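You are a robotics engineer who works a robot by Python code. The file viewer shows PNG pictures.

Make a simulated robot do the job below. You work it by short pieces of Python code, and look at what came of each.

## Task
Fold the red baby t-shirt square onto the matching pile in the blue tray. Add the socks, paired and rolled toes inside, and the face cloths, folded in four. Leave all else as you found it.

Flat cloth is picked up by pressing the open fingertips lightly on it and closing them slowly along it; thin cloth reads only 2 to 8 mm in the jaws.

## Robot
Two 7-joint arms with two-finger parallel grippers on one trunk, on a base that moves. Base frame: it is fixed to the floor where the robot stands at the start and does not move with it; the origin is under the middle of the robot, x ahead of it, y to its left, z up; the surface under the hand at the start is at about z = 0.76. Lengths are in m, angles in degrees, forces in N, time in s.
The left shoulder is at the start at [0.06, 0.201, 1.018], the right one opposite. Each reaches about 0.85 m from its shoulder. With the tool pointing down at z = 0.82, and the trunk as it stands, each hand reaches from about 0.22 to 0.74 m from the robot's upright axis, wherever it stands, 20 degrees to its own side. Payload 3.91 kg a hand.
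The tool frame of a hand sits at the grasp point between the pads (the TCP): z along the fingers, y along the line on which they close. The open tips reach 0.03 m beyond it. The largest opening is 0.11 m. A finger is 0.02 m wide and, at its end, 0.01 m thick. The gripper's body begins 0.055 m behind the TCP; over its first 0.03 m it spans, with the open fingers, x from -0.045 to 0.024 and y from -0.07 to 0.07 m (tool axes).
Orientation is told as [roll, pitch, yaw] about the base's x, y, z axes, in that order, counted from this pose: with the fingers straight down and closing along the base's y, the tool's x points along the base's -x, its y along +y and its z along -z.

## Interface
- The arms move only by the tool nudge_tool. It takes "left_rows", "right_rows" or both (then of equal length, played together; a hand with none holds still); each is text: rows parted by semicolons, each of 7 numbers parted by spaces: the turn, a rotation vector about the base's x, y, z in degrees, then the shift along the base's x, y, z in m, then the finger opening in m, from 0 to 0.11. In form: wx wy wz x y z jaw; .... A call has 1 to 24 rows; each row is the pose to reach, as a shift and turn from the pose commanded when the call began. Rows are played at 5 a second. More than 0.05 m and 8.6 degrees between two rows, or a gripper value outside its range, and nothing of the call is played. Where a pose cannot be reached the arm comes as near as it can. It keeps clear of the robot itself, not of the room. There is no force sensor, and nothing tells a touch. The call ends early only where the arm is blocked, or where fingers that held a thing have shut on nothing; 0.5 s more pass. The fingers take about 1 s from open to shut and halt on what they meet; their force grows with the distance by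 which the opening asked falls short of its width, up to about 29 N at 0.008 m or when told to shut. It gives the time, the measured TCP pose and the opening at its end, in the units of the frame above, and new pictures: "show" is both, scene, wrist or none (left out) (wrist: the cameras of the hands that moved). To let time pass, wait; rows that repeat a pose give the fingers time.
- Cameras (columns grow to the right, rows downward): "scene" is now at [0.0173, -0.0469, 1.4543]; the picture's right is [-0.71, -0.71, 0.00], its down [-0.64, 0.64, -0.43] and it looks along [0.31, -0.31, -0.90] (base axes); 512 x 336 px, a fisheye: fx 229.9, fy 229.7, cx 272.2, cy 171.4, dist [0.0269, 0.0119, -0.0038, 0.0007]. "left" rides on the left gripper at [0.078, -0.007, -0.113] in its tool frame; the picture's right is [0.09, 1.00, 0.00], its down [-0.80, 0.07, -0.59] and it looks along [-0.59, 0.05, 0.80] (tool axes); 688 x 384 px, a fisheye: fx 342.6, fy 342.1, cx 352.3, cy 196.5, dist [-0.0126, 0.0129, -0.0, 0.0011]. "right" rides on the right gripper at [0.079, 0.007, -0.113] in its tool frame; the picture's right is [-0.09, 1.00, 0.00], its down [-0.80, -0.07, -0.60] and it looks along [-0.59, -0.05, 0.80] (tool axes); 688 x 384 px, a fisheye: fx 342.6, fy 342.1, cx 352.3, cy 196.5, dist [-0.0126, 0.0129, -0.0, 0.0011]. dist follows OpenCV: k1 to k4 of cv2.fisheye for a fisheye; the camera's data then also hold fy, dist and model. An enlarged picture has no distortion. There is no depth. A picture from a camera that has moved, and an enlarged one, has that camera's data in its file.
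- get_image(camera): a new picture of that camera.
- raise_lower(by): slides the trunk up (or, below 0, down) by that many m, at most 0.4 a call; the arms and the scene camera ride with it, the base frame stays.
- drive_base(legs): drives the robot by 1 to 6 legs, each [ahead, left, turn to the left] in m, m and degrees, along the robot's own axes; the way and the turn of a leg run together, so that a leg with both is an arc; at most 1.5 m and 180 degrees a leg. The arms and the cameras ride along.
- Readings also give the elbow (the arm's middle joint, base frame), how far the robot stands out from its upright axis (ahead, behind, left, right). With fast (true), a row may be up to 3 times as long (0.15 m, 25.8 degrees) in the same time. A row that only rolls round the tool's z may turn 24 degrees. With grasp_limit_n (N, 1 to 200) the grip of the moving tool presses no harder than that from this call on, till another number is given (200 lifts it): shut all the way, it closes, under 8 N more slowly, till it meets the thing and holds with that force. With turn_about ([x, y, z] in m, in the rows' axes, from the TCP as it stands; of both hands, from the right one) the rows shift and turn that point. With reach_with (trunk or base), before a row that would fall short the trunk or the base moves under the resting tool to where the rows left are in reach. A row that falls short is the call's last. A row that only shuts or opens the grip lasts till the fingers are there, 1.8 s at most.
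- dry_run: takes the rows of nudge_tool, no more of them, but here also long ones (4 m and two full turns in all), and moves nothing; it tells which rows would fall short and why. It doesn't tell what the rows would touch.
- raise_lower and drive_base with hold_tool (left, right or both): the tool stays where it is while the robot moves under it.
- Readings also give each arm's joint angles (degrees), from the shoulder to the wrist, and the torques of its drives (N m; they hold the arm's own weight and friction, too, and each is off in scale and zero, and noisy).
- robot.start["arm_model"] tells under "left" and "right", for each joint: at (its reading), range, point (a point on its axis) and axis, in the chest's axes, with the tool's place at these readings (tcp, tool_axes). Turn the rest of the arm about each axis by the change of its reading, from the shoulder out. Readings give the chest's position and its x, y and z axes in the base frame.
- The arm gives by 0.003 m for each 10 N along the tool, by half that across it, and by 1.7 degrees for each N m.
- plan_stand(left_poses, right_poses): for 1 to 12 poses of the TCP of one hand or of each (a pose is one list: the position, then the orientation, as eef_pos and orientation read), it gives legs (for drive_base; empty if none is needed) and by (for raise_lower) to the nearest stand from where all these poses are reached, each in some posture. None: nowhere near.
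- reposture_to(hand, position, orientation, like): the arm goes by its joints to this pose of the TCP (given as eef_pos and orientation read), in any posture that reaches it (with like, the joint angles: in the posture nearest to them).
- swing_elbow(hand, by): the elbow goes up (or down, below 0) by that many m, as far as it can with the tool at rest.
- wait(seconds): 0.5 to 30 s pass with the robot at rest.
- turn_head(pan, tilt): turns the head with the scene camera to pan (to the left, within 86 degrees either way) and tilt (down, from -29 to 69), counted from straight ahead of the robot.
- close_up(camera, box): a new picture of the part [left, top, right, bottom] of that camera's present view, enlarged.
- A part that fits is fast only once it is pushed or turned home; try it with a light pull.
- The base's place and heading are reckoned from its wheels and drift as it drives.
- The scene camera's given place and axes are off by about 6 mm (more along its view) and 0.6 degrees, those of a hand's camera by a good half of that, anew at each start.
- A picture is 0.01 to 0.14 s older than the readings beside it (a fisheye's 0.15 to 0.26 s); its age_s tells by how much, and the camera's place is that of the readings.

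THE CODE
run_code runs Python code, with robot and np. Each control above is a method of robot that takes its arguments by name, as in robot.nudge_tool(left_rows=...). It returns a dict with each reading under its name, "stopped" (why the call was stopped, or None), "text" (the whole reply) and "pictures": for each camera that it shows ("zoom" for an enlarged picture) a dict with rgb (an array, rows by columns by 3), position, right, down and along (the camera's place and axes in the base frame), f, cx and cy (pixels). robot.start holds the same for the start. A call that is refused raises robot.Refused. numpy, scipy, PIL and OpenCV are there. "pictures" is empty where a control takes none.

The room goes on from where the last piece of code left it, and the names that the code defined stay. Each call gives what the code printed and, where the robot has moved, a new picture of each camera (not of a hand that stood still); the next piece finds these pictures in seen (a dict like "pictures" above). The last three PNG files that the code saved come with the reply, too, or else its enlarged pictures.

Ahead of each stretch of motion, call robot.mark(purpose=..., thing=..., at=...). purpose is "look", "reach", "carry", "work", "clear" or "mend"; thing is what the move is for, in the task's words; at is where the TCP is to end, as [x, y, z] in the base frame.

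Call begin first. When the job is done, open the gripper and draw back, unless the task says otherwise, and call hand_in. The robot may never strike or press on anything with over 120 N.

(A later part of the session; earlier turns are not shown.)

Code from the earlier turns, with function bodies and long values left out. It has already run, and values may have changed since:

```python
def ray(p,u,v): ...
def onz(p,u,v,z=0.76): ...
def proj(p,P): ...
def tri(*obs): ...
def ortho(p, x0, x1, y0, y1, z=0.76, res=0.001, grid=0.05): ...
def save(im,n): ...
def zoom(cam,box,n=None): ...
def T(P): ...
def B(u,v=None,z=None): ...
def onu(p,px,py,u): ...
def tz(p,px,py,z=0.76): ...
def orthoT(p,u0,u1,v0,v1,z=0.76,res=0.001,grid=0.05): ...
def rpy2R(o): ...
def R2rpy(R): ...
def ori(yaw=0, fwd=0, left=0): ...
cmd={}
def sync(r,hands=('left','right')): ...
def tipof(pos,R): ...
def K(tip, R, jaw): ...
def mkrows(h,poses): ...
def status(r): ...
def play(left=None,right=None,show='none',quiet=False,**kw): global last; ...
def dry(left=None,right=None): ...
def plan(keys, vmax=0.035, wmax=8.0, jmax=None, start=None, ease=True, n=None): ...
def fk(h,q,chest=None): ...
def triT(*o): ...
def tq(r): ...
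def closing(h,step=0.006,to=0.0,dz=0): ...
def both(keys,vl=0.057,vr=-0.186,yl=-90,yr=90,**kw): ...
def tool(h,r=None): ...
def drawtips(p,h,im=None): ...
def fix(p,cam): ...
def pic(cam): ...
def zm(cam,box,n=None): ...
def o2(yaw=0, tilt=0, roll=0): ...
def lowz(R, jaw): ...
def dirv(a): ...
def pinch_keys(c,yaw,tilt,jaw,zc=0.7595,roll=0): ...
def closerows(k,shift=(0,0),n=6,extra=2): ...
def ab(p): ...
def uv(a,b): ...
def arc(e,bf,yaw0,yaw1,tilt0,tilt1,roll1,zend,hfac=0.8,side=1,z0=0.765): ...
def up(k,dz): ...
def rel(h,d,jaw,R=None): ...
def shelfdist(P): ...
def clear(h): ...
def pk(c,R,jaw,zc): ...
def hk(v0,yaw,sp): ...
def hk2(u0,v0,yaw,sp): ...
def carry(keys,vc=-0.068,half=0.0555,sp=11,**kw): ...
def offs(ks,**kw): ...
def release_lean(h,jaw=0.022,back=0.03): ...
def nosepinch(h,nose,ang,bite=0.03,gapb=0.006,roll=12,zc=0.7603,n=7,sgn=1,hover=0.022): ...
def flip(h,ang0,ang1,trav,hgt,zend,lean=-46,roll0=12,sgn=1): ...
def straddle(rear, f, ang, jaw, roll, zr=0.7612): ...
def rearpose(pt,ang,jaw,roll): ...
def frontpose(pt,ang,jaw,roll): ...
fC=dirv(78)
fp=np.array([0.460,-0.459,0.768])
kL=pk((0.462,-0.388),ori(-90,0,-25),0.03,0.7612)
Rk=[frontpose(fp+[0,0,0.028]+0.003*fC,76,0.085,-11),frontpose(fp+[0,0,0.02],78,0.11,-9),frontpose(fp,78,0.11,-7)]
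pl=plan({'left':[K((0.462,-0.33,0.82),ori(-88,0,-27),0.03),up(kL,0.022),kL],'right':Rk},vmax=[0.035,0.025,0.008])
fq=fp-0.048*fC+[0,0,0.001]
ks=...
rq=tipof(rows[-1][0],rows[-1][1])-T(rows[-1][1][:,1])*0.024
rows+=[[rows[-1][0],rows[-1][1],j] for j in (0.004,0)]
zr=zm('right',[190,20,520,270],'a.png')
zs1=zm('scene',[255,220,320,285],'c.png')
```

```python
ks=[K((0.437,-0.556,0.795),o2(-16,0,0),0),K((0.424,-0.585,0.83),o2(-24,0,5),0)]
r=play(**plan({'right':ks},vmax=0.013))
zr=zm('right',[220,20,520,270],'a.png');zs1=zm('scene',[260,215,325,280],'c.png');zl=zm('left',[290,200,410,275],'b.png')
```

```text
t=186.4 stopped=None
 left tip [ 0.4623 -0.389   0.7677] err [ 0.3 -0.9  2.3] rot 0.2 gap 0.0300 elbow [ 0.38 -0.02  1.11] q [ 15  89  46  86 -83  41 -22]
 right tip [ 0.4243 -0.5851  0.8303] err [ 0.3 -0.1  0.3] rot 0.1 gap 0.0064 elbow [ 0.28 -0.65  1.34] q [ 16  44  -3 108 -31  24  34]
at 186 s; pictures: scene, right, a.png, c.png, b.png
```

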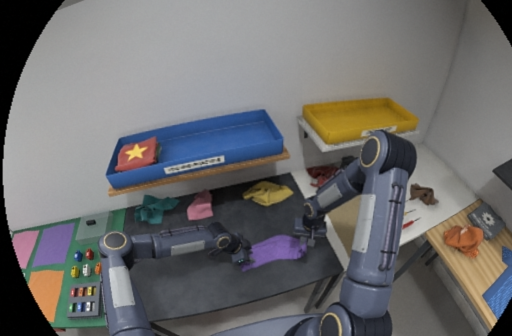

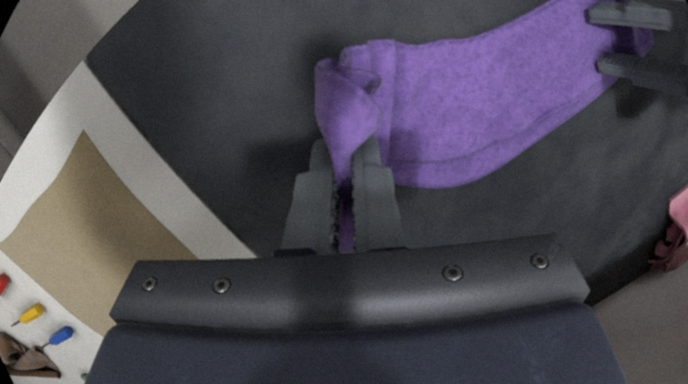

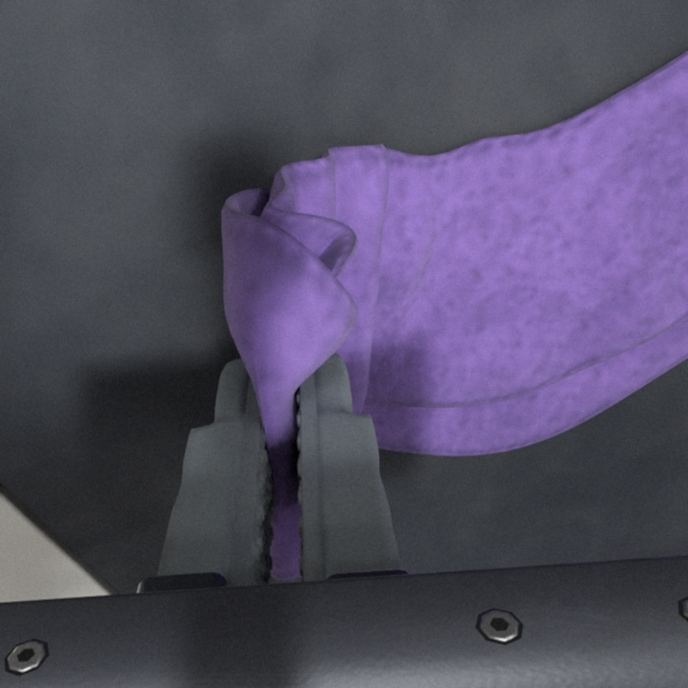

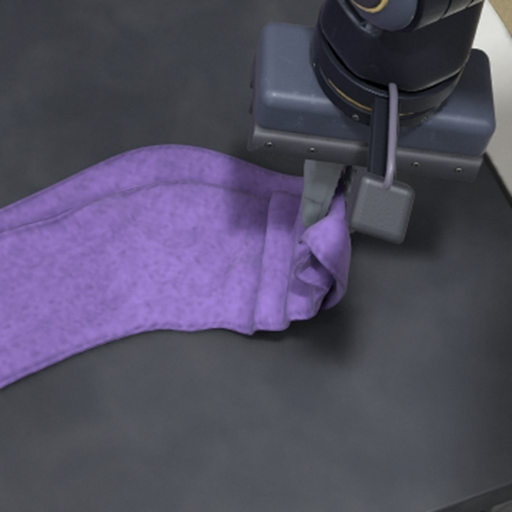

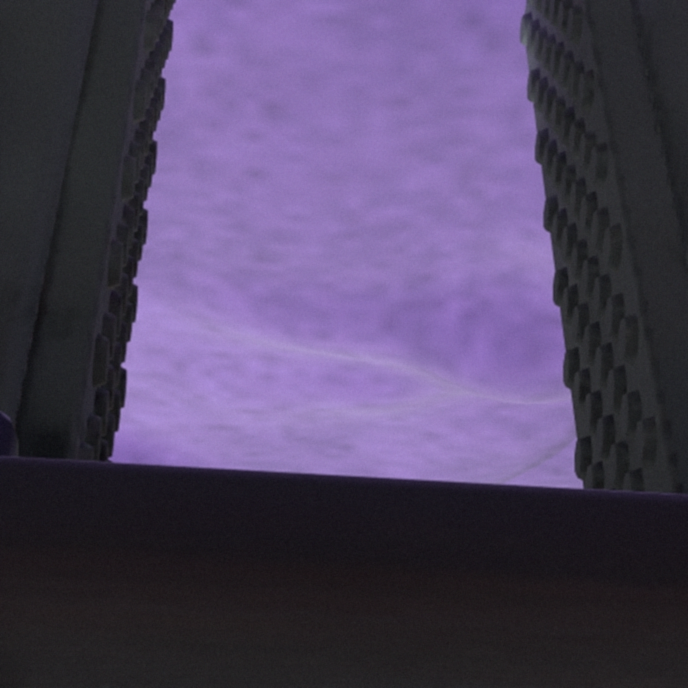

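```python
robot.mark(purpose='work',thing='socks: roll from the toes',at=B(0.43,-0.585,0.805).tolist())
ks=[K((0.410,-0.608,0.806),o2(-30,0,8),0),K((0.401,-0.622,0.784),o2(-33,0,2),0),K((0.405,-0.616,0.786),o2(-33,0,-24),0),K((0.414,-0.602,0.787),o2(-31,0,-52),0)]
pl=plan({'right':ks},vmax=0.011); dry(**pl)
r=play(**pl)
zr=zm('right',[220,20,520,270],'a.png')
```

```text
every row is in reach
t=189.6 stopped=None
 left tip [ 0.4623 -0.3888  0.7679] err [ 0.3 -0.7  2.4] rot 0.2 gap 0.0300 elbow [ 0.38 -0.02  1.11] q [ 15  89  46  86 -83  41 -22]
 right tip [ 0.4142 -0.6009  0.7873] err [0.3 1.1 0.1] rot 0.4 gap 0.0062 elbow [ 0.37 -0.42  1.21] q [-17  83 -29  79 -32  65  64]
at 190 s; pictures: scene, right, a.png
```

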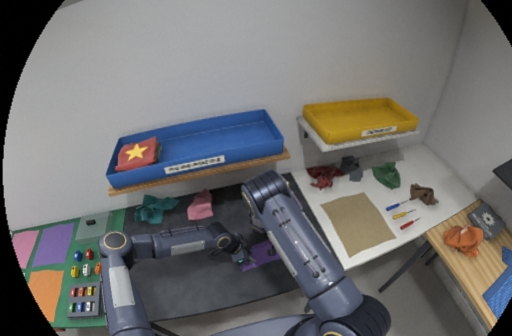

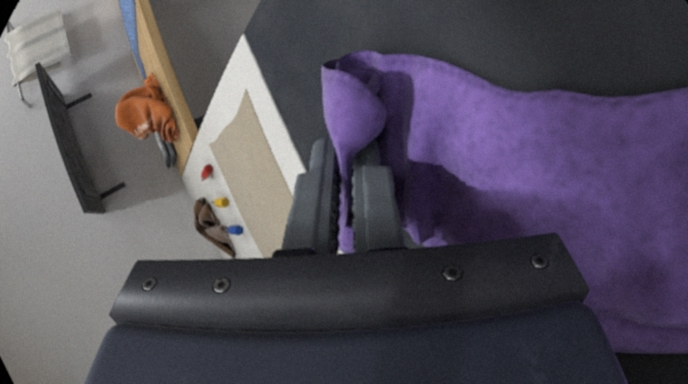

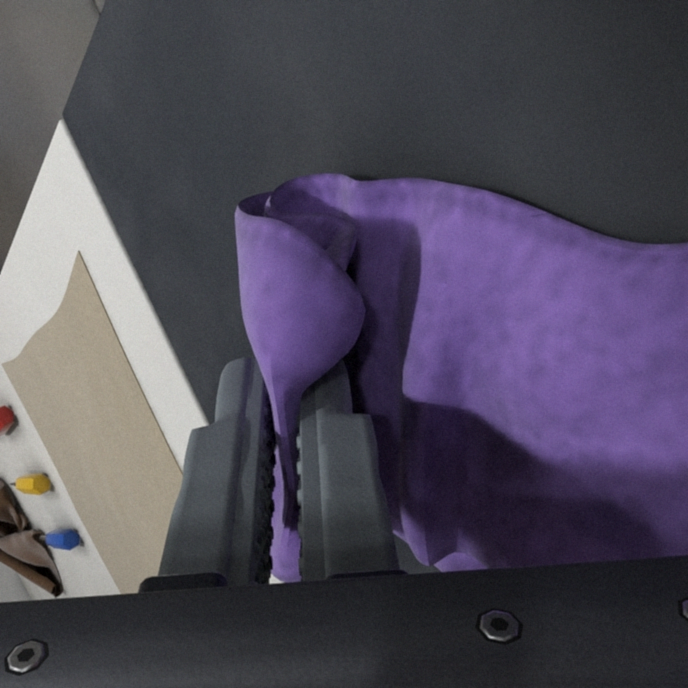

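```python
p_,R_,_=cmd['right']; rp=tipof(p_,R_)-T(R_[:,1])*0.003; print(rp)
fB=dirv(59)
ks=[rearpose(rp+[0,0,.001],59,0.02,-42),rearpose(rp+0.002*fB+[0,0,.002],59,0.044,-24),rearpose(rp+0.012*fB+[0,0,-.002],59,0.058,-10),rearpose(rp+0.034*fB+[0,0,-.010],60,0.058,2)]
pl=plan({'right':ks},vmax=0.008,wmax=7)
r=play(**pl)
zr=zm('right',[190,20,500,260],'a.png');zs1=zm('scene',[255,218,320,283],'c.png')
```

```text
[ 0.413  -0.6036  0.7894]
t=192.3 stopped=None
 left tip [ 0.4623 -0.3889  0.7677] err [ 0.3 -0.8  2.3] rot 0.2 gap 0.0300 elbow [ 0.38 -0.02  1.11] q [ 15  89  46  86 -83  41 -22]
 right tip [ 0.4455 -0.5493  0.7809] err [0.4 0.1 0.5] rot 0.2 gap 0.0592 elbow [ 0.33 -0.59  1.31] q [  5  56 -10 102 -28  20  45]
at 193 s; pictures: scene, right, a.png, c.png
```

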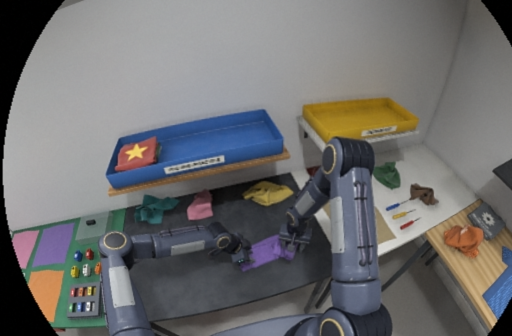

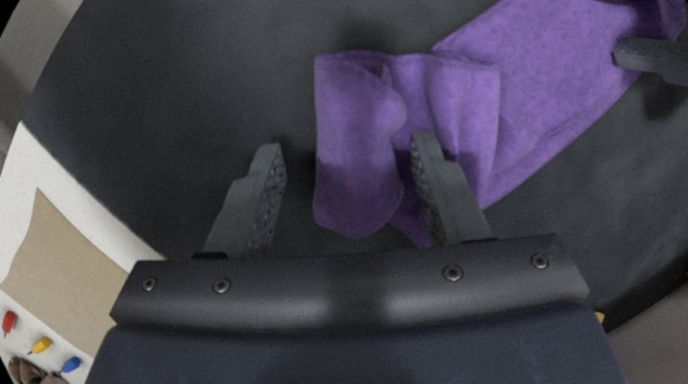

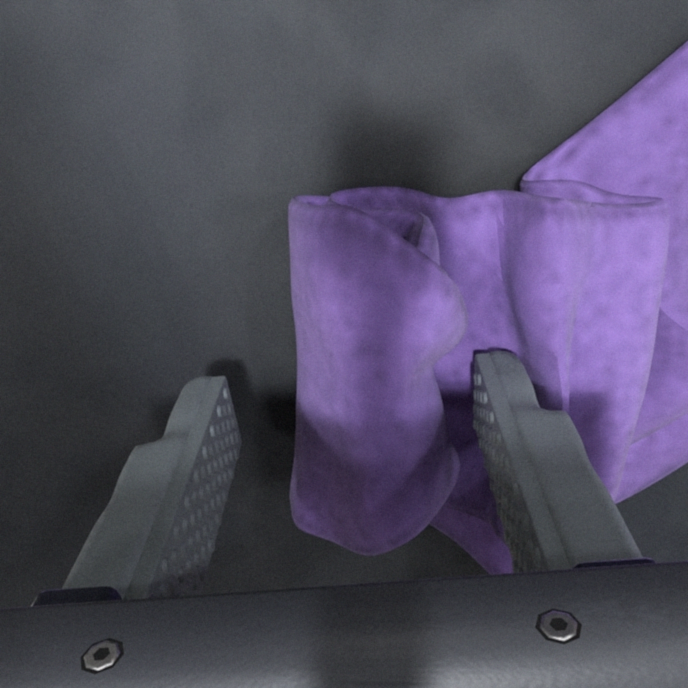

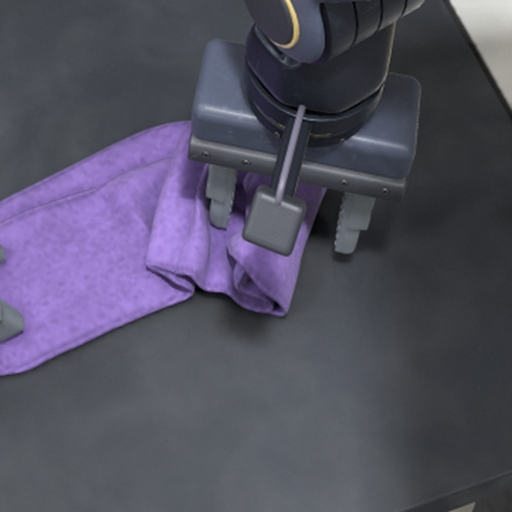

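```python
robot.mark(purpose='mend',thing='socks: draw the pleat out',at=B(0.466,-0.33,0.795).tolist())
pL=plan({'left':[rel('left',0.058*dirv(80),0.03)]},vmax=0.008)['left']
pR=[rel('right',[0,0,0.004],0.058),rel('right',[0,0,0.008],0.058)]
r=play(left=pL,right=pR)
zr=zm('right',[190,0,600,260],'a.png');zs1=zm('scene',[225,205,320,295],'c.png')
```

```text
t=194.9 stopped=None
 left tip [ 0.4725 -0.3323  0.7678] err [ 0.4 -1.3  2.3] rot 0.3 gap 0.0300 elbow [0.37 0.03 1.12] q [ 22  86  45  89 -80  41 -30]
 right tip [ 0.4454 -0.5488  0.7884] err [0.3 0.5 0. ] rot 0.1 gap 0.0592 elbow [ 0.33 -0.59  1.31] q [  5  55 -10 103 -28  20  45]
at 195 s; pictures: scene, right, left, a.png, c.png
```

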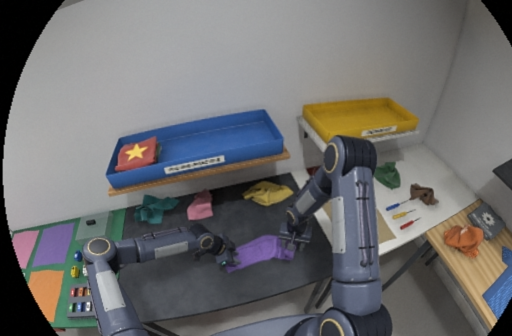

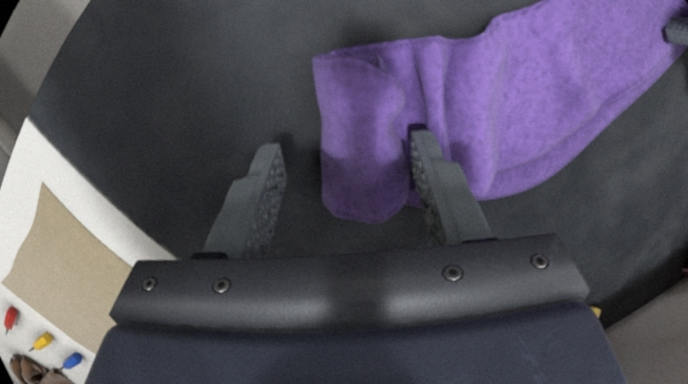

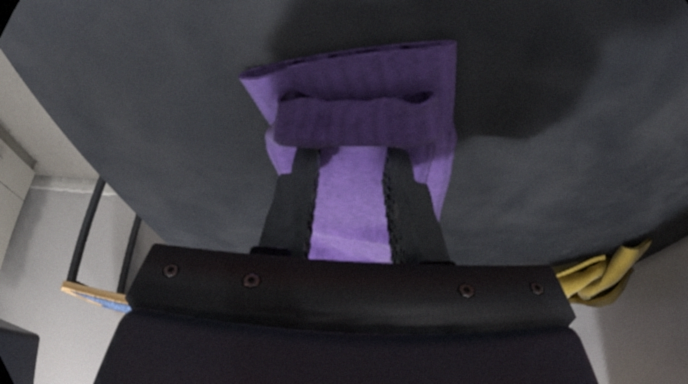

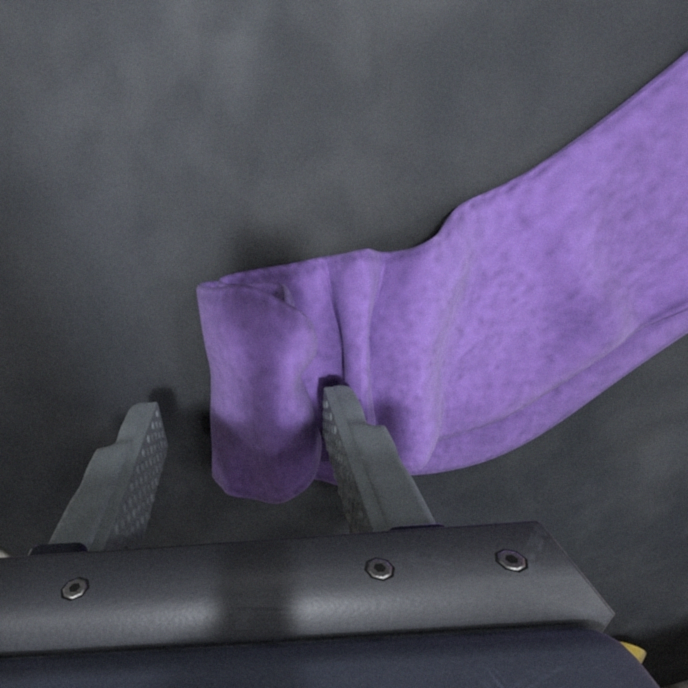

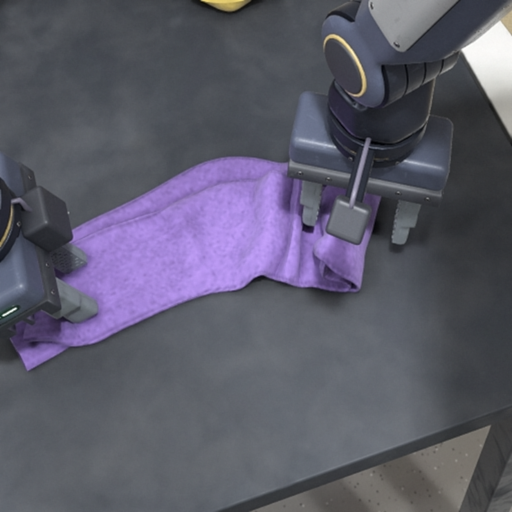

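```python
z6=zm('right',[290,30,450,240],'a.png');z5=zm('scene',[272,236,304,266],'b.png')
print(triT((zr,198,287),(zs1,359,289)),triT((zr,316,352),(zs1,316,252)))
for z in (.78,.79,.80): print(z,tz(zr,212,400,z),tz(zr,310,400,z),tz(zr,265,502,z),tz(zr,250,288,z))
```

```text
(array([ 0.4006, -0.5347,  0.7829]), [0.0008, 0.0008]) (array([ 0.4387, -0.5136,  0.7872]), [0.002, 0.002])
0.78 [ 0.4368 -0.5566  0.78  ] [ 0.4596 -0.5253  0.78  ] [ 0.4932 -0.5692  0.78  ] [ 0.4115 -0.5206  0.78  ]
0.79 [ 0.433  -0.5531  0.79  ] [ 0.4543 -0.5239  0.79  ] [ 0.4857 -0.565   0.79  ] [ 0.4093 -0.5195  0.79  ]
0.8 [ 0.4292 -0.5497  0.8   ] [ 0.4489 -0.5225  0.8   ] [ 0.4781 -0.5607  0.8   ] [ 0.4072 -0.5185  0.8   ]
at 195 s; pictures: a.png, b.png
```

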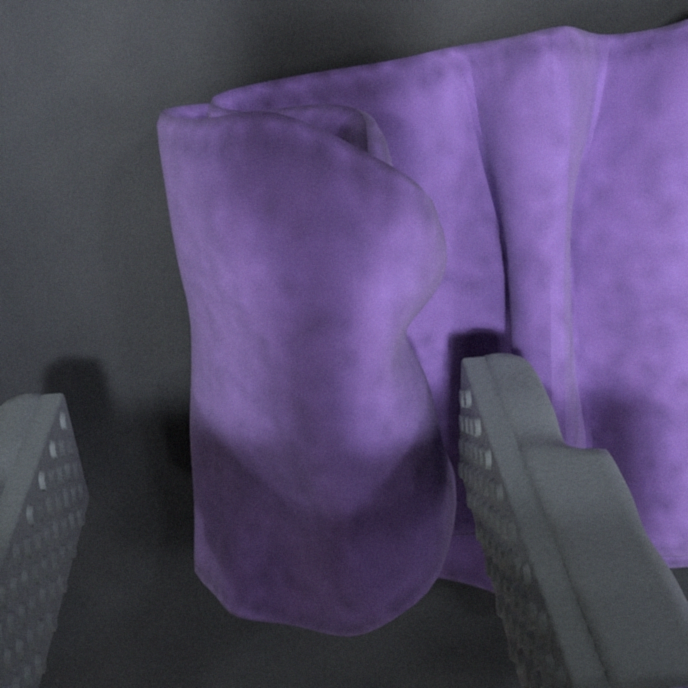

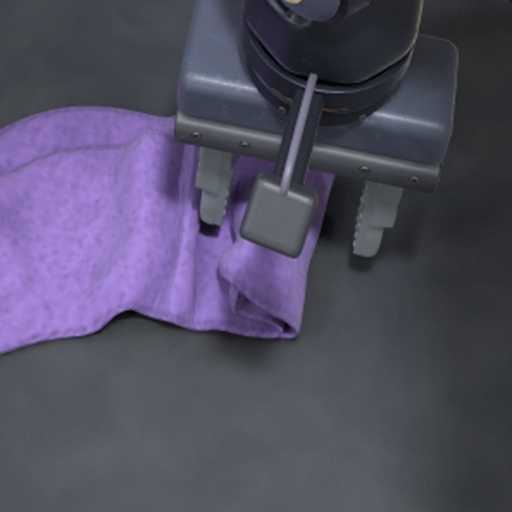

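```python
robot.mark(purpose='work',thing='socks: roll from the toes',at=B(0.467,-0.508,0.812).tolist())
fB=dirv(58);s0=np.array([0.440,-0.552,0])
R_=o2(-32,0,6)
ks=[K((0.445,-0.551,0.808),R_,0.05),K(s0+[0,0,0.811],R_,0.012),K(s0+[0,0,0.788],R_,0.012)]
rows=plan({'right':ks},vmax=[0.012,0.01,0.009],jmax=0.02,ease=False)['right']
pL=plan({'left':[rel('left',0.014*dirv(85),0.03)]},vmax=0.005)['left']
r=play(left=pL,right=rows,quiet=True)
ks=[K(s0+0.025*fB+[0,0,0.785],o2(-32,0,0),0.012),K(s0+0.048*fB+[0,0,0.784],o2(-31,0,-6),0.012)]
r=play(**plan({'right':ks},vmax=0.007))
zr=zm('right',[220,20,520,260],'a.png');z5=zm('scene',[262,228,310,276],'b.png')
```

```text
t=198.9 stopped=None
 left tip [ 0.4734 -0.3188  0.7678] err [ 0.1 -1.7  2.3] rot 0.3 gap 0.0300 elbow [0.36 0.04 1.12] q [ 24  85  46  90 -80  42 -32]
 right tip [ 0.4659 -0.5102  0.784 ] err [ 0.3  1.1 -0. ] rot 0.3 gap 0.0118 elbow [ 0.35 -0.53  1.3 ] q [ -6  61 -14  95 -28  30  55]
at 199 s; pictures: scene, right, left, a.png, b.png
```

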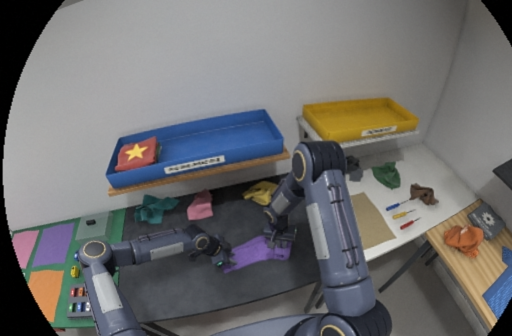

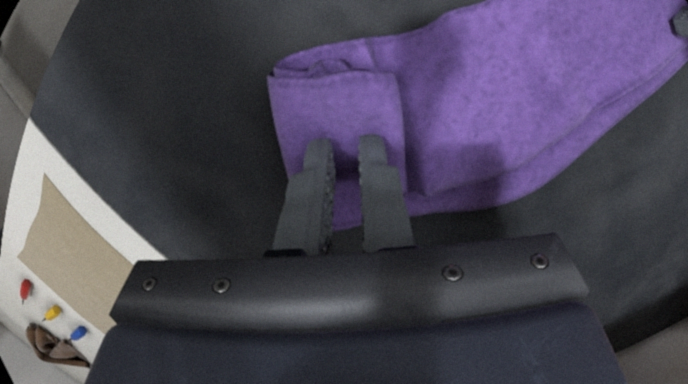

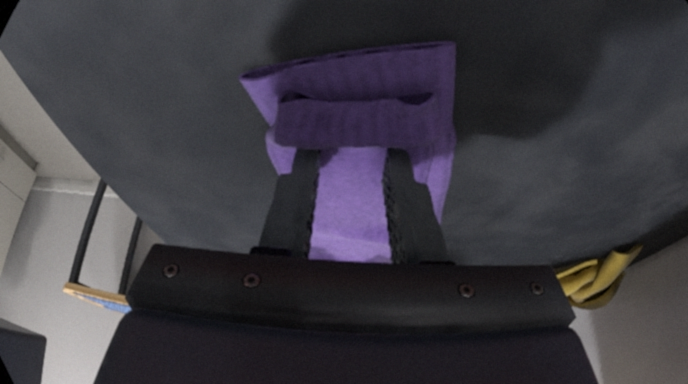

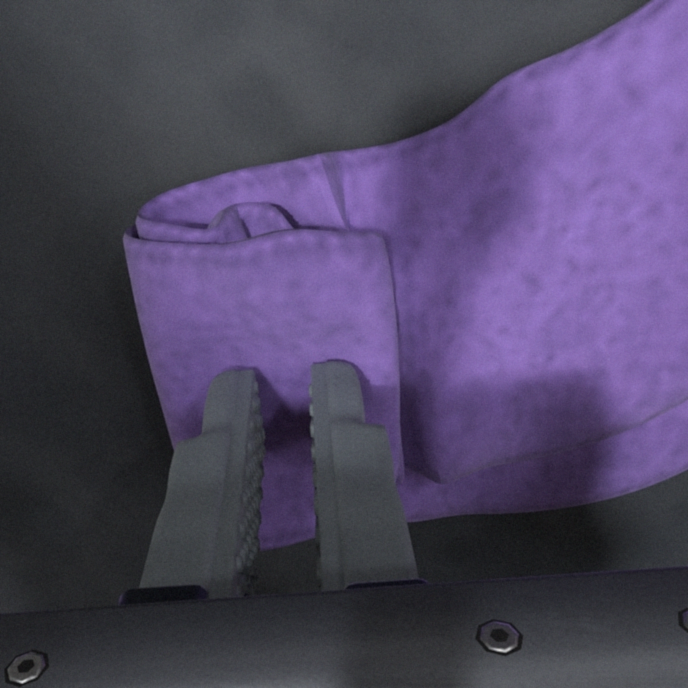

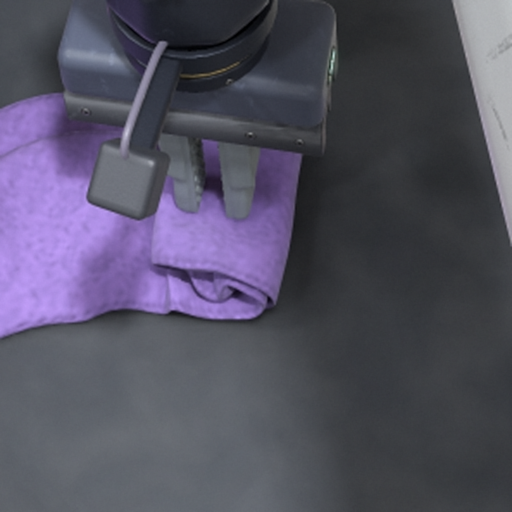

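```python
t1=tipof(*cmd['right'][:2])
ks=[K(t1+0.016*dirv(76),o2(-24,0,-6),0.012),K(t1+0.016*dirv(76)+0.018*dirv(90),o2(-14,0,-6),0.012)]
rows=plan({'right':ks},vmax=0.008)['right']
t2=tipof(*rows[-1][:2])
rows+=plan({'right':[K(t2+[0,0,0.022],o2(-14,0,-3),0.012),K(t2-0.04*dirv(76)+[0.008,0,0.028],o2(-14,0,6),0.012)]},start={'right':rows[-1]},vmax=[0.012,0.018],ease=False)['right']
r=play(right=rows)
zr=zm('right',[220,20,520,260],'a.png');z5=zm('scene',[232,212,312,292],'b.png')
save(orthoT(z5,0.38,0.58,-0.58,-0.24,z=0.778,res=0.0005,grid=0.02),'c.png')
```

```text
t=201.6 stopped=None
 left tip [ 0.4734 -0.3187  0.7678] err [ 0.1 -1.6  2.3] rot 0.2 gap 0.0300 elbow [0.36 0.04 1.12] q [ 24  85  46  90 -80  42 -32]
 right tip [ 0.4677 -0.5162  0.8124] err [-0.1  0.3  0.4] rot 0.4 gap 0.0118 elbow [ 0.32 -0.61  1.32] q [  8  52  -1 100 -30  26  31]
at 202 s; pictures: scene, right, a.png, b.png, c.png
```

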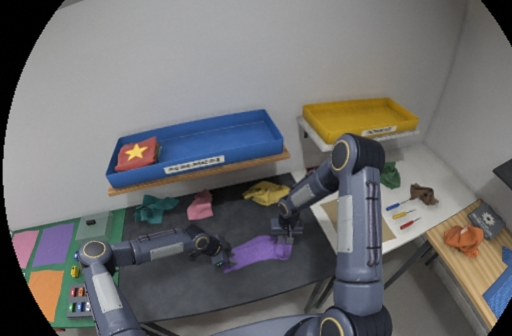

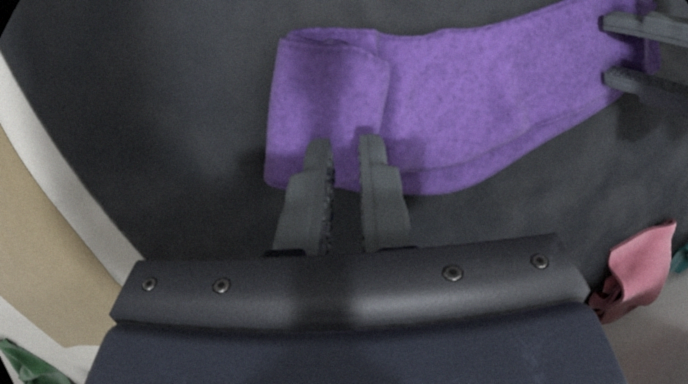

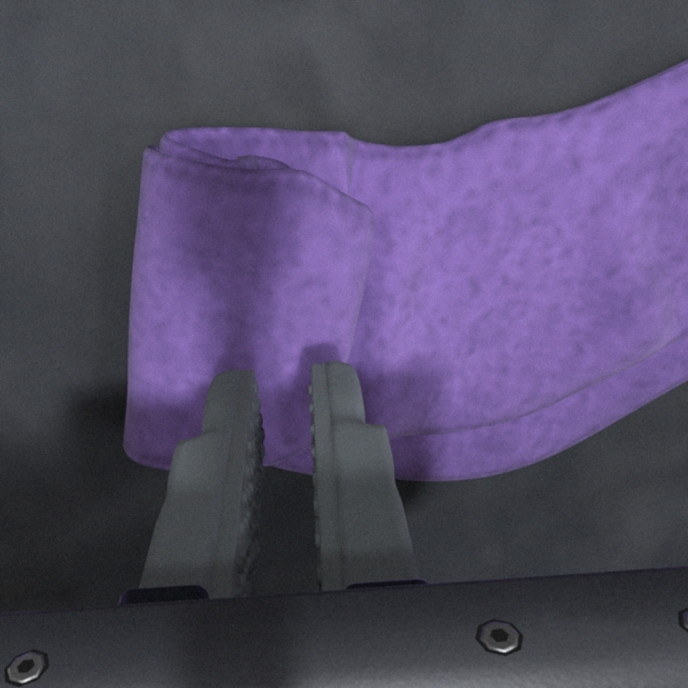

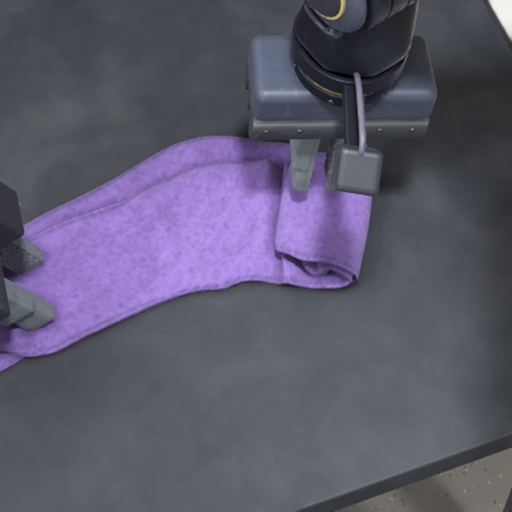

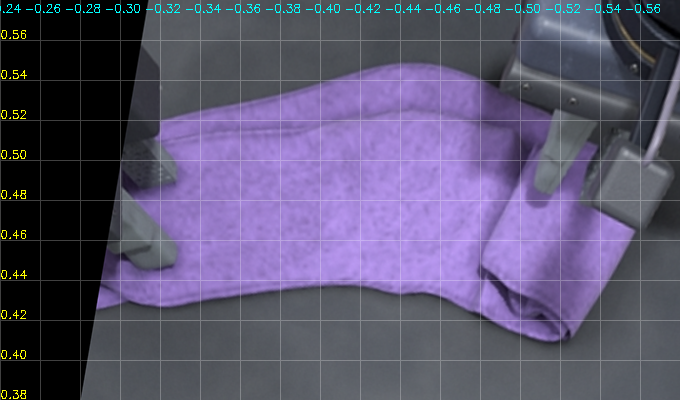

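```python
s0=np.array([0.457,-0.548,0])
ks=[K(s0+[0,0,0.800],o2(-28,0,8),0.012),K(s0+[0,0,0.781],o2(-28,0,8),0.012),K(s0+0.025*dirv(66)+[0,0,0.780],o2(-23,0,2),0.012),K(s0+0.025*dirv(66)+0.035*dirv(80)+[0,0,0.780],o2(-12,0,-4),0.012)]
r=play(**plan({'right':ks},vmax=[0.016,0.009,0.008,0.008]))
zr=zm('right',[220,20,520,260],'a.png');z5=zm('scene',[252,222,308,278],'b.png')
```

```text
t=204.8 stopped=None
 left tip [ 0.4734 -0.3187  0.7678] err [ 0.1 -1.6  2.3] rot 0.3 gap 0.0300 elbow [0.36 0.04 1.12] q [ 24  85  46  90 -80  42 -32]
 right tip [ 0.474 -0.49   0.78 ] err [ 0.6  0.7 -0. ] rot 0.2 gap 0.0116 elbow [ 0.35 -0.52  1.3 ] q [ -6  62 -12  95 -31  28  41]
at 205 s; pictures: scene, right, a.png, b.png
```

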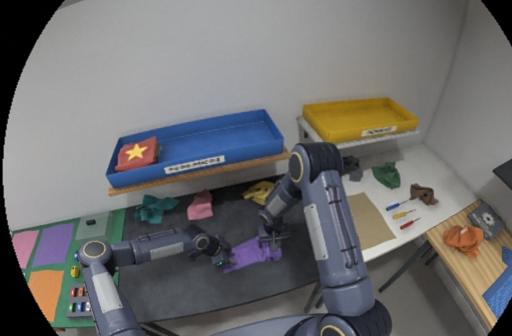

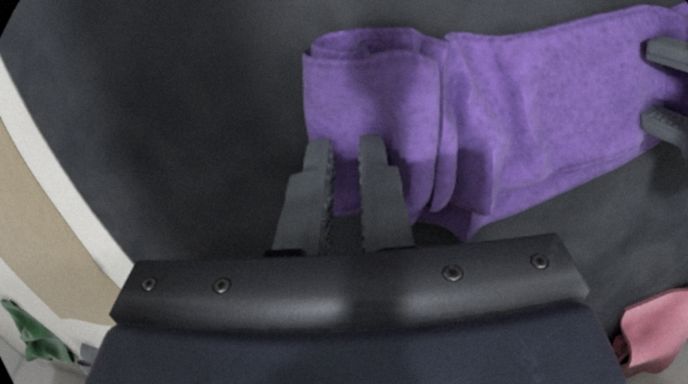

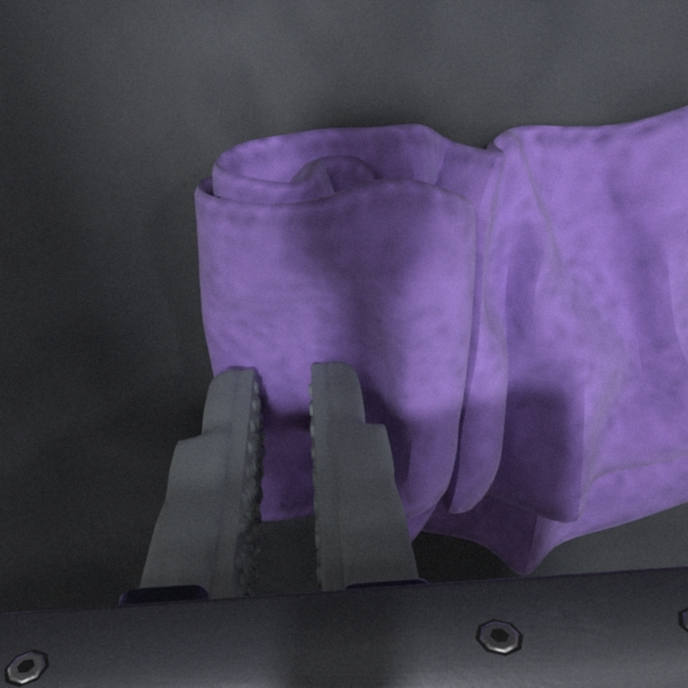

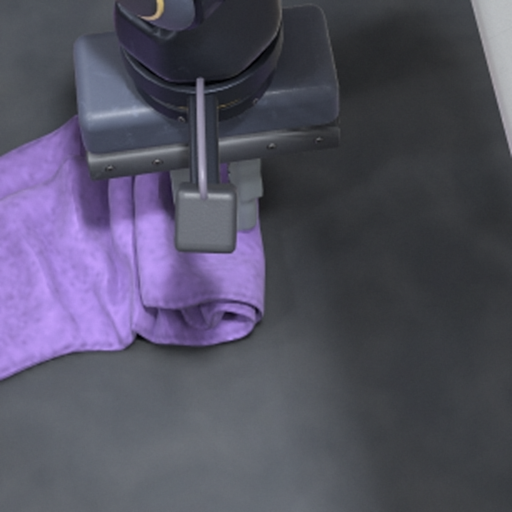

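```python
for z in (.775,.785): print(z,tz(zr,196,195,z),tz(zr,212,360,z),tz(zr,472,205,z),tz(zr,462,440,z),tz(zr,440,520,z))
t1=tipof(*cmd['right'][:2])
rows=plan({'right':[K(t1+[0,0,0.02],o2(-12,0,2),0.016),K(t1-0.004*dirv(78)+[-0.003,0,0.024],o2(-11,0,12),0.038)]},vmax=0.012,jmax=0.014,ease=False)['right']
r=play(right=rows)
zr=zm('right',[220,20,520,260],'a.png');z5=zm('scene',[252,222,308,278],'b.png')
save(orthoT(zr,0.40,0.56,-0.54,-0.38,z=0.775,res=0.0003,grid=0.02),'c.png')
```

```text
0.775 [ 0.4246 -0.4946  0.775 ] [ 0.4612 -0.5054  0.775 ] [ 0.4424 -0.4397  0.775 ] [ 0.4997 -0.4503  0.775 ] [ 0.5252 -0.4603  0.775 ]
0.785 [ 0.4229 -0.4918  0.785 ] [ 0.457  -0.5019  0.785 ] [ 0.4395 -0.4407  0.785 ] [ 0.4929 -0.4506  0.785 ] [ 0.5166 -0.4599  0.785 ]
t=206.1 stopped=None
 left tip [ 0.4736 -0.3184  0.7678] err [ 0.2 -1.4  2.3] rot 0.2 gap 0.0300 elbow [0.36 0.04 1.12] q [ 24  85  46  90 -80  42 -32]
 right tip [ 0.4699 -0.4943  0.8038] err [ 0.5  0.3 -0.2] rot 0.2 gap 0.0378 elbow [ 0.32 -0.63  1.3 ] q [ 13  54   4 100 -27  25  24]
at 206 s; pictures: scene, right, a.png, b.png, c.png
```

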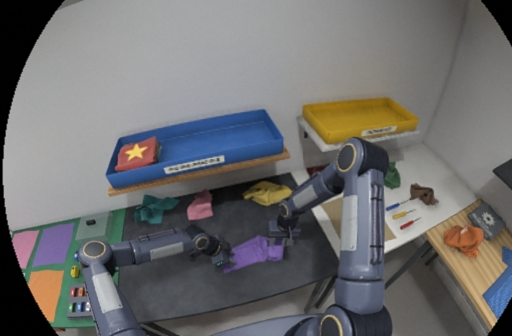

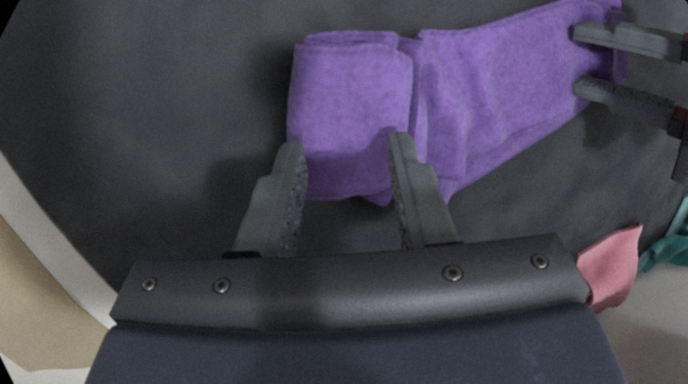

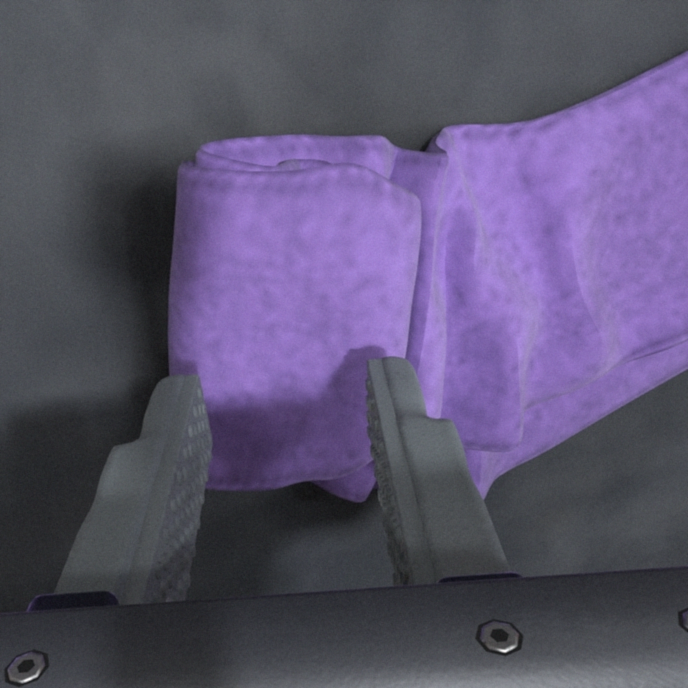

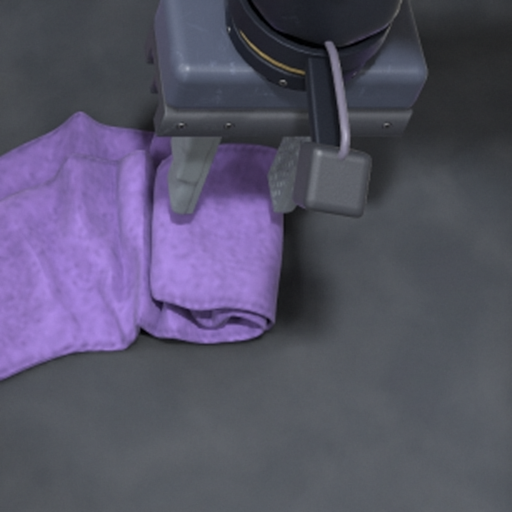

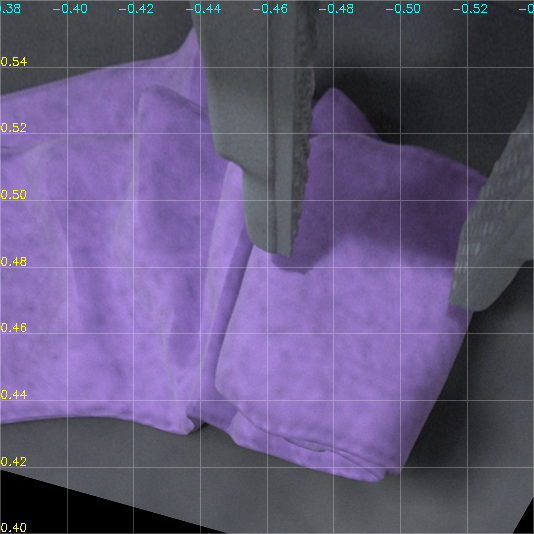

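```python
rows=nosepinch('right',(0.460,-0.518),68,bite=0.03,gapb=0.005,roll=10,hover=0.024)
r=play(right=rows)
zr=zm('right',[220,20,520,260],'a.png')
t1=tipof(*cmd['right'][:2])
r=play(**plan({'right':[K(t1-0.008*dirv(68)+[0,0,0.006],o2(-24,0,10),0),K(t1-0.046*dirv(68)+[0,0,0.008],o2(-28,0,8),0)]},vmax=0.01))
zr=zm('right',[220,0,600,260],'b.png');z5=zm('scene',[232,212,312,292],'c.png')
```

```text
t=209.3 stopped=None
 left tip [ 0.4736 -0.3184  0.7678] err [ 0.2 -1.4  2.3] rot 0.2 gap 0.0300 elbow [0.36 0.04 1.12] q [ 24  85  46  90 -80  42 -32]
 right tip [ 0.47   -0.4949  0.7684] err [ 0.5 -0.   1.8] rot 0.3 gap 0.0076 elbow [ 0.34 -0.6   1.28] q [  8  60  -4  99 -24  17  34]
t=211.1 stopped=None
 left tip [ 0.4736 -0.3184  0.7678] err [ 0.2 -1.4  2.3] rot 0.2 gap 0.0300 elbow [0.36 0.04 1.12] q [ 24  85  46  90 -80  42 -32]
 right tip [ 0.4525 -0.5366  0.7749] err [0.5 0.7 0.2] rot 0.3 gap 0.0072 elbow [ 0.33 -0.62  1.3 ] q [ 11  56  -6 102 -25  16  36]
at 211 s; pictures: scene, right, a.png, b.png, c.png
```

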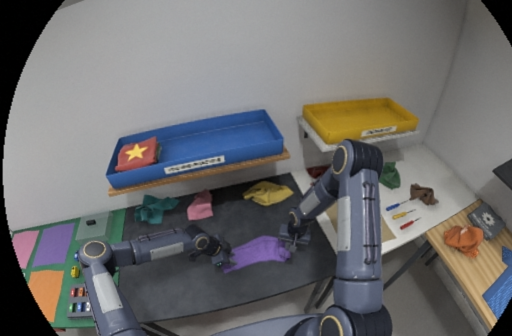

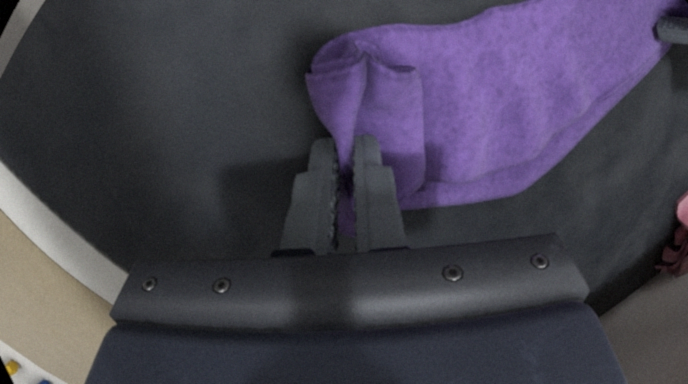

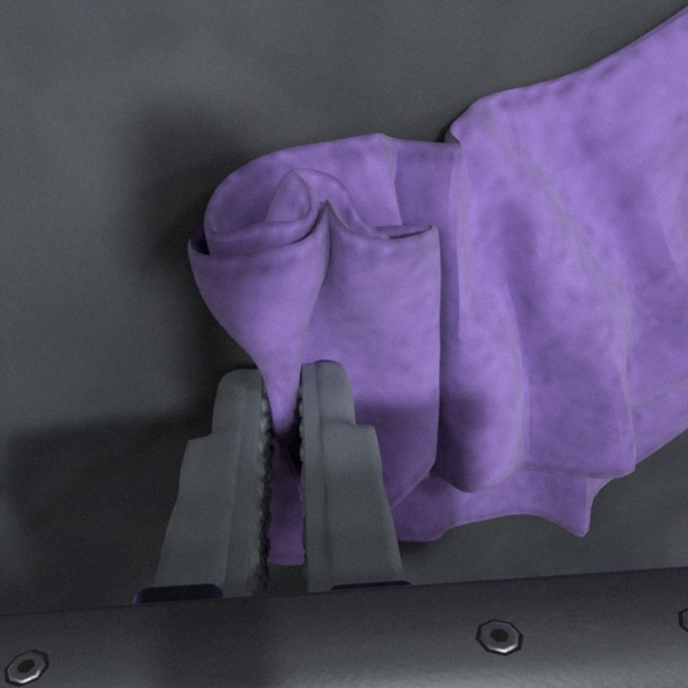

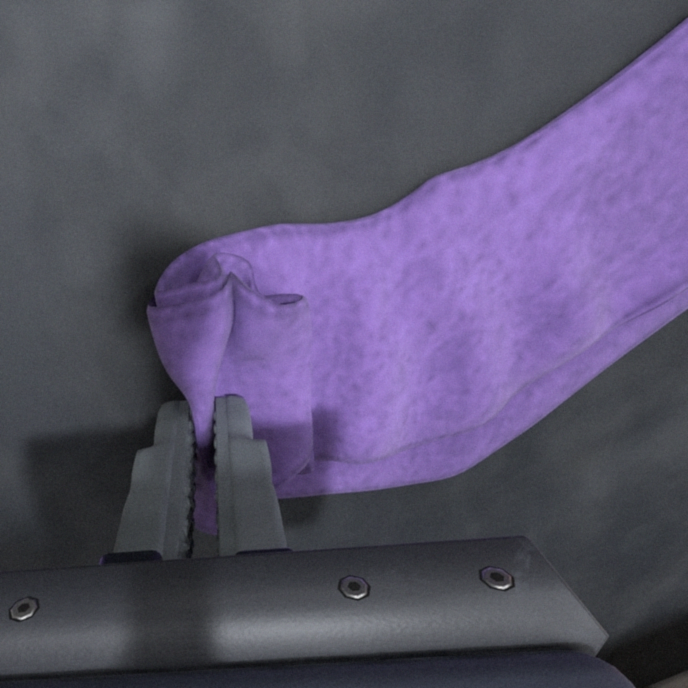

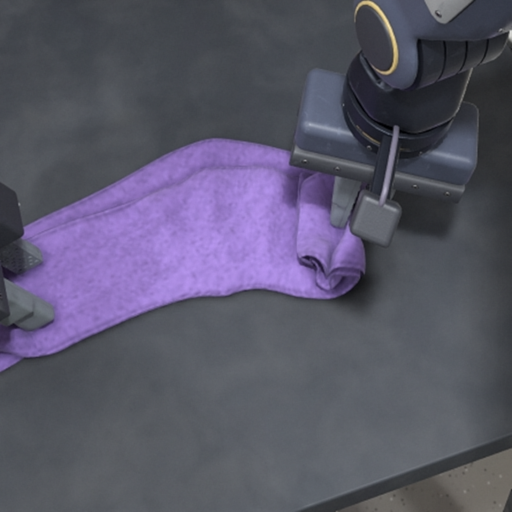

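```python
pL=plan({'left':[up(cmd['left'],0.035),K((0.47,-0.22,0.85),ori(-85,0,-30),0.03),K((0.46,-0.06,0.87),ori(-85,0,-42),0.03)]},vmax=[0.015,0.035,0.04])['left']
t1=tipof(*cmd['right'][:2]);fD=dirv(80)
ks=[K(t1+0.006*fD+[0,0,0.016],o2(-24,0,0),0),K(t1+0.022*fD+[0,0,0.028],o2(-18,0,-16),0),K(t1+0.042*fD+[0,0,0.026],o2(-11,0,-34),0),K(t1+0.054*fD+[0,0,0.014],o2(-6,0,-48),0)]
pr=[cmd['right']]*3+plan({'right':ks},vmax=0.012)['right']
dry(left=pL+[pL[-1]]*(len(pr)-len(pL)),right=pr+[pr[-1]]*(len(pL)-len(pr)))
r=play(left=pL,right=pr)
zr=zm('right',[220,20,520,260],'a.png');zl=zm('left',[290,120,420,250],'b.png')
```

```text
every row is in reach
t=214.2 stopped=None
 left tip [ 0.4598 -0.0596  0.8703] err [-0.3  0.4  0.3] rot 0.2 gap 0.0300 elbow [0.18 0.22 1.12] q [ 68  75  70  91 -51  65 -76]
 right tip [ 0.4623 -0.4824  0.7889] err [0.8 1.8 0.3] rot 0.1 gap 0.0068 elbow [ 0.33 -0.33  1.22] q [-34  86 -27  78 -35  60  59]
at 215 s; pictures: scene, right, left, a.png, b.png
```

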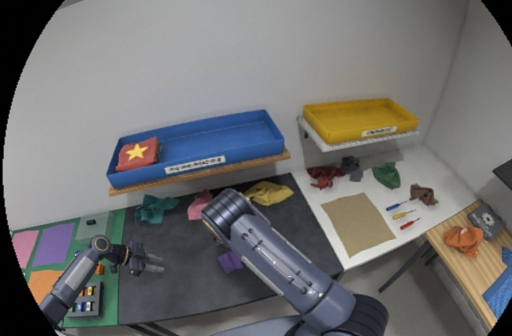

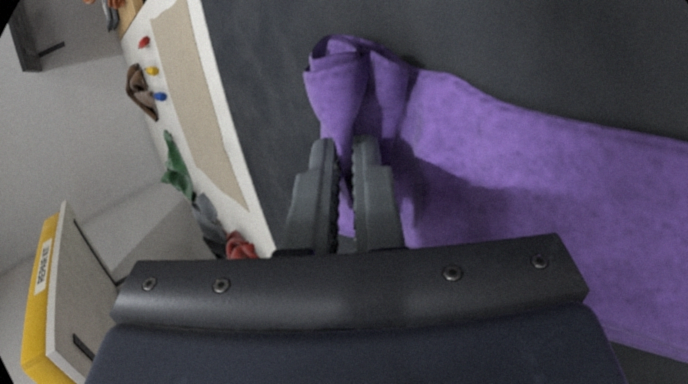

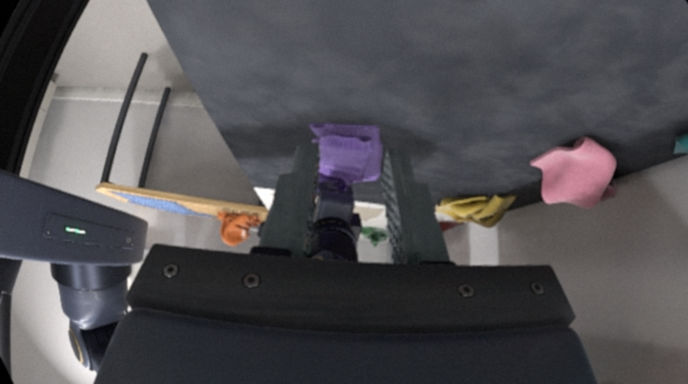

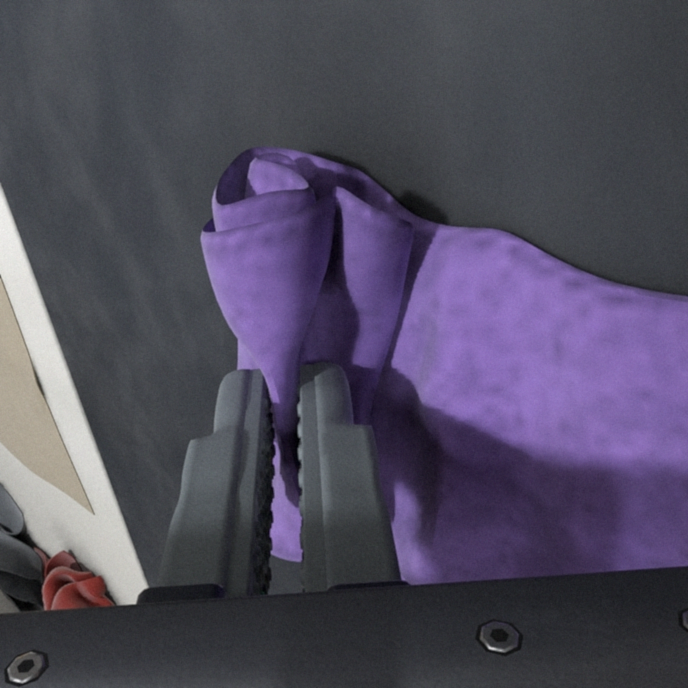

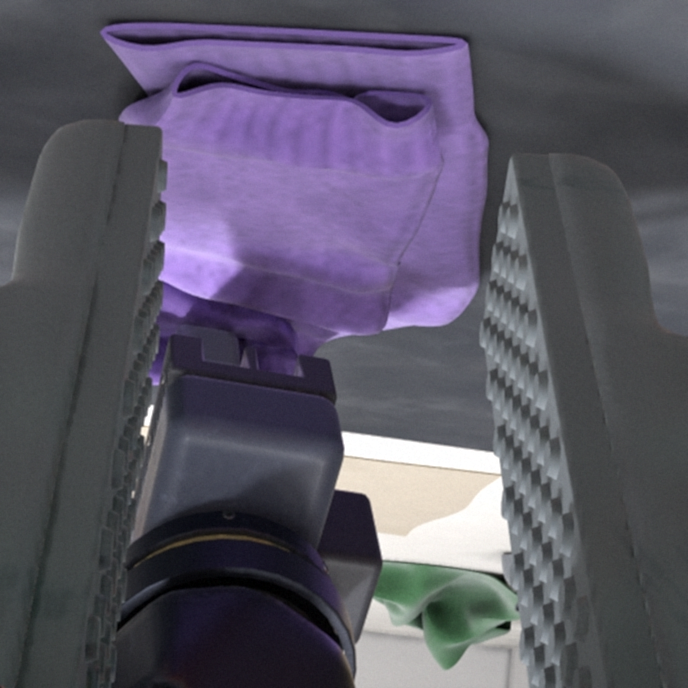

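```python
tp=tipof(*cmd['right'][:2]);print('tips',tp)
for n,p_ in dict(front=(412,225),front2=(378,400),crease=(338,187),rear=(250,150),nose=(202,235),baseedge=(440,224),hump=(500,230)).items():
    print(n,[tz(zr,*p_,z).round(3).tolist() for z in (.765,.775,.79)])
```

```text
tips [ 0.4615 -0.4842  0.7886]
front [[0.426, -0.459, 0.765], [0.423, -0.45, 0.775], [0.419, -0.437, 0.79]]
front2 [[0.47, -0.474, 0.765], [0.464, -0.464, 0.775], [0.453, -0.449, 0.79]]
crease [[0.418, -0.48, 0.765], [0.416, -0.469, 0.775], [0.413, -0.454, 0.79]]
rear [[0.41, -0.51, 0.765], [0.408, -0.497, 0.775], [0.406, -0.477, 0.79]]
nose [[0.432, -0.541, 0.765], [0.428, -0.525, 0.775], [0.424, -0.501, 0.79]]
baseedge [[0.425, -0.452, 0.765], [0.423, -0.444, 0.775], [0.419, -0.432, 0.79]]
hump [[0.426, -0.438, 0.765], [0.423, -0.431, 0.775], [0.419, -0.421, 0.79]]
at 215 s; pictures: none, as the robot has not moved
```

```python
ks=[K(tp-0.008*fD+[0,0,0.018],o2(-8,0,-44),0),K(tp-0.028*fD+[0,0,0.036],o2(-10,0,-40),0)]
r=play(**plan({'right':ks},vmax=0.011))
zr=zm('right',[220,20,520,260],'a.png');zl=zm('left',[290,120,420,250],'b.png')
```

```text
t=218.2 stopped=None
 left tip [ 0.4599 -0.0597  0.8702] err [-0.2  0.3  0.2] rot 0.2 gap 0.0300 elbow [0.18 0.22 1.12] q [ 68  75  70  91 -51  65 -76]
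 right tip [ 0.4568 -0.5104  0.8249] err [0.3 1.3 0.3] rot 0.3 gap 0.0068 elbow [ 0.33 -0.38  1.28] q [-30  74 -27  88 -34  54  56]
at 218 s; pictures: scene, right, a.png, b.png
```

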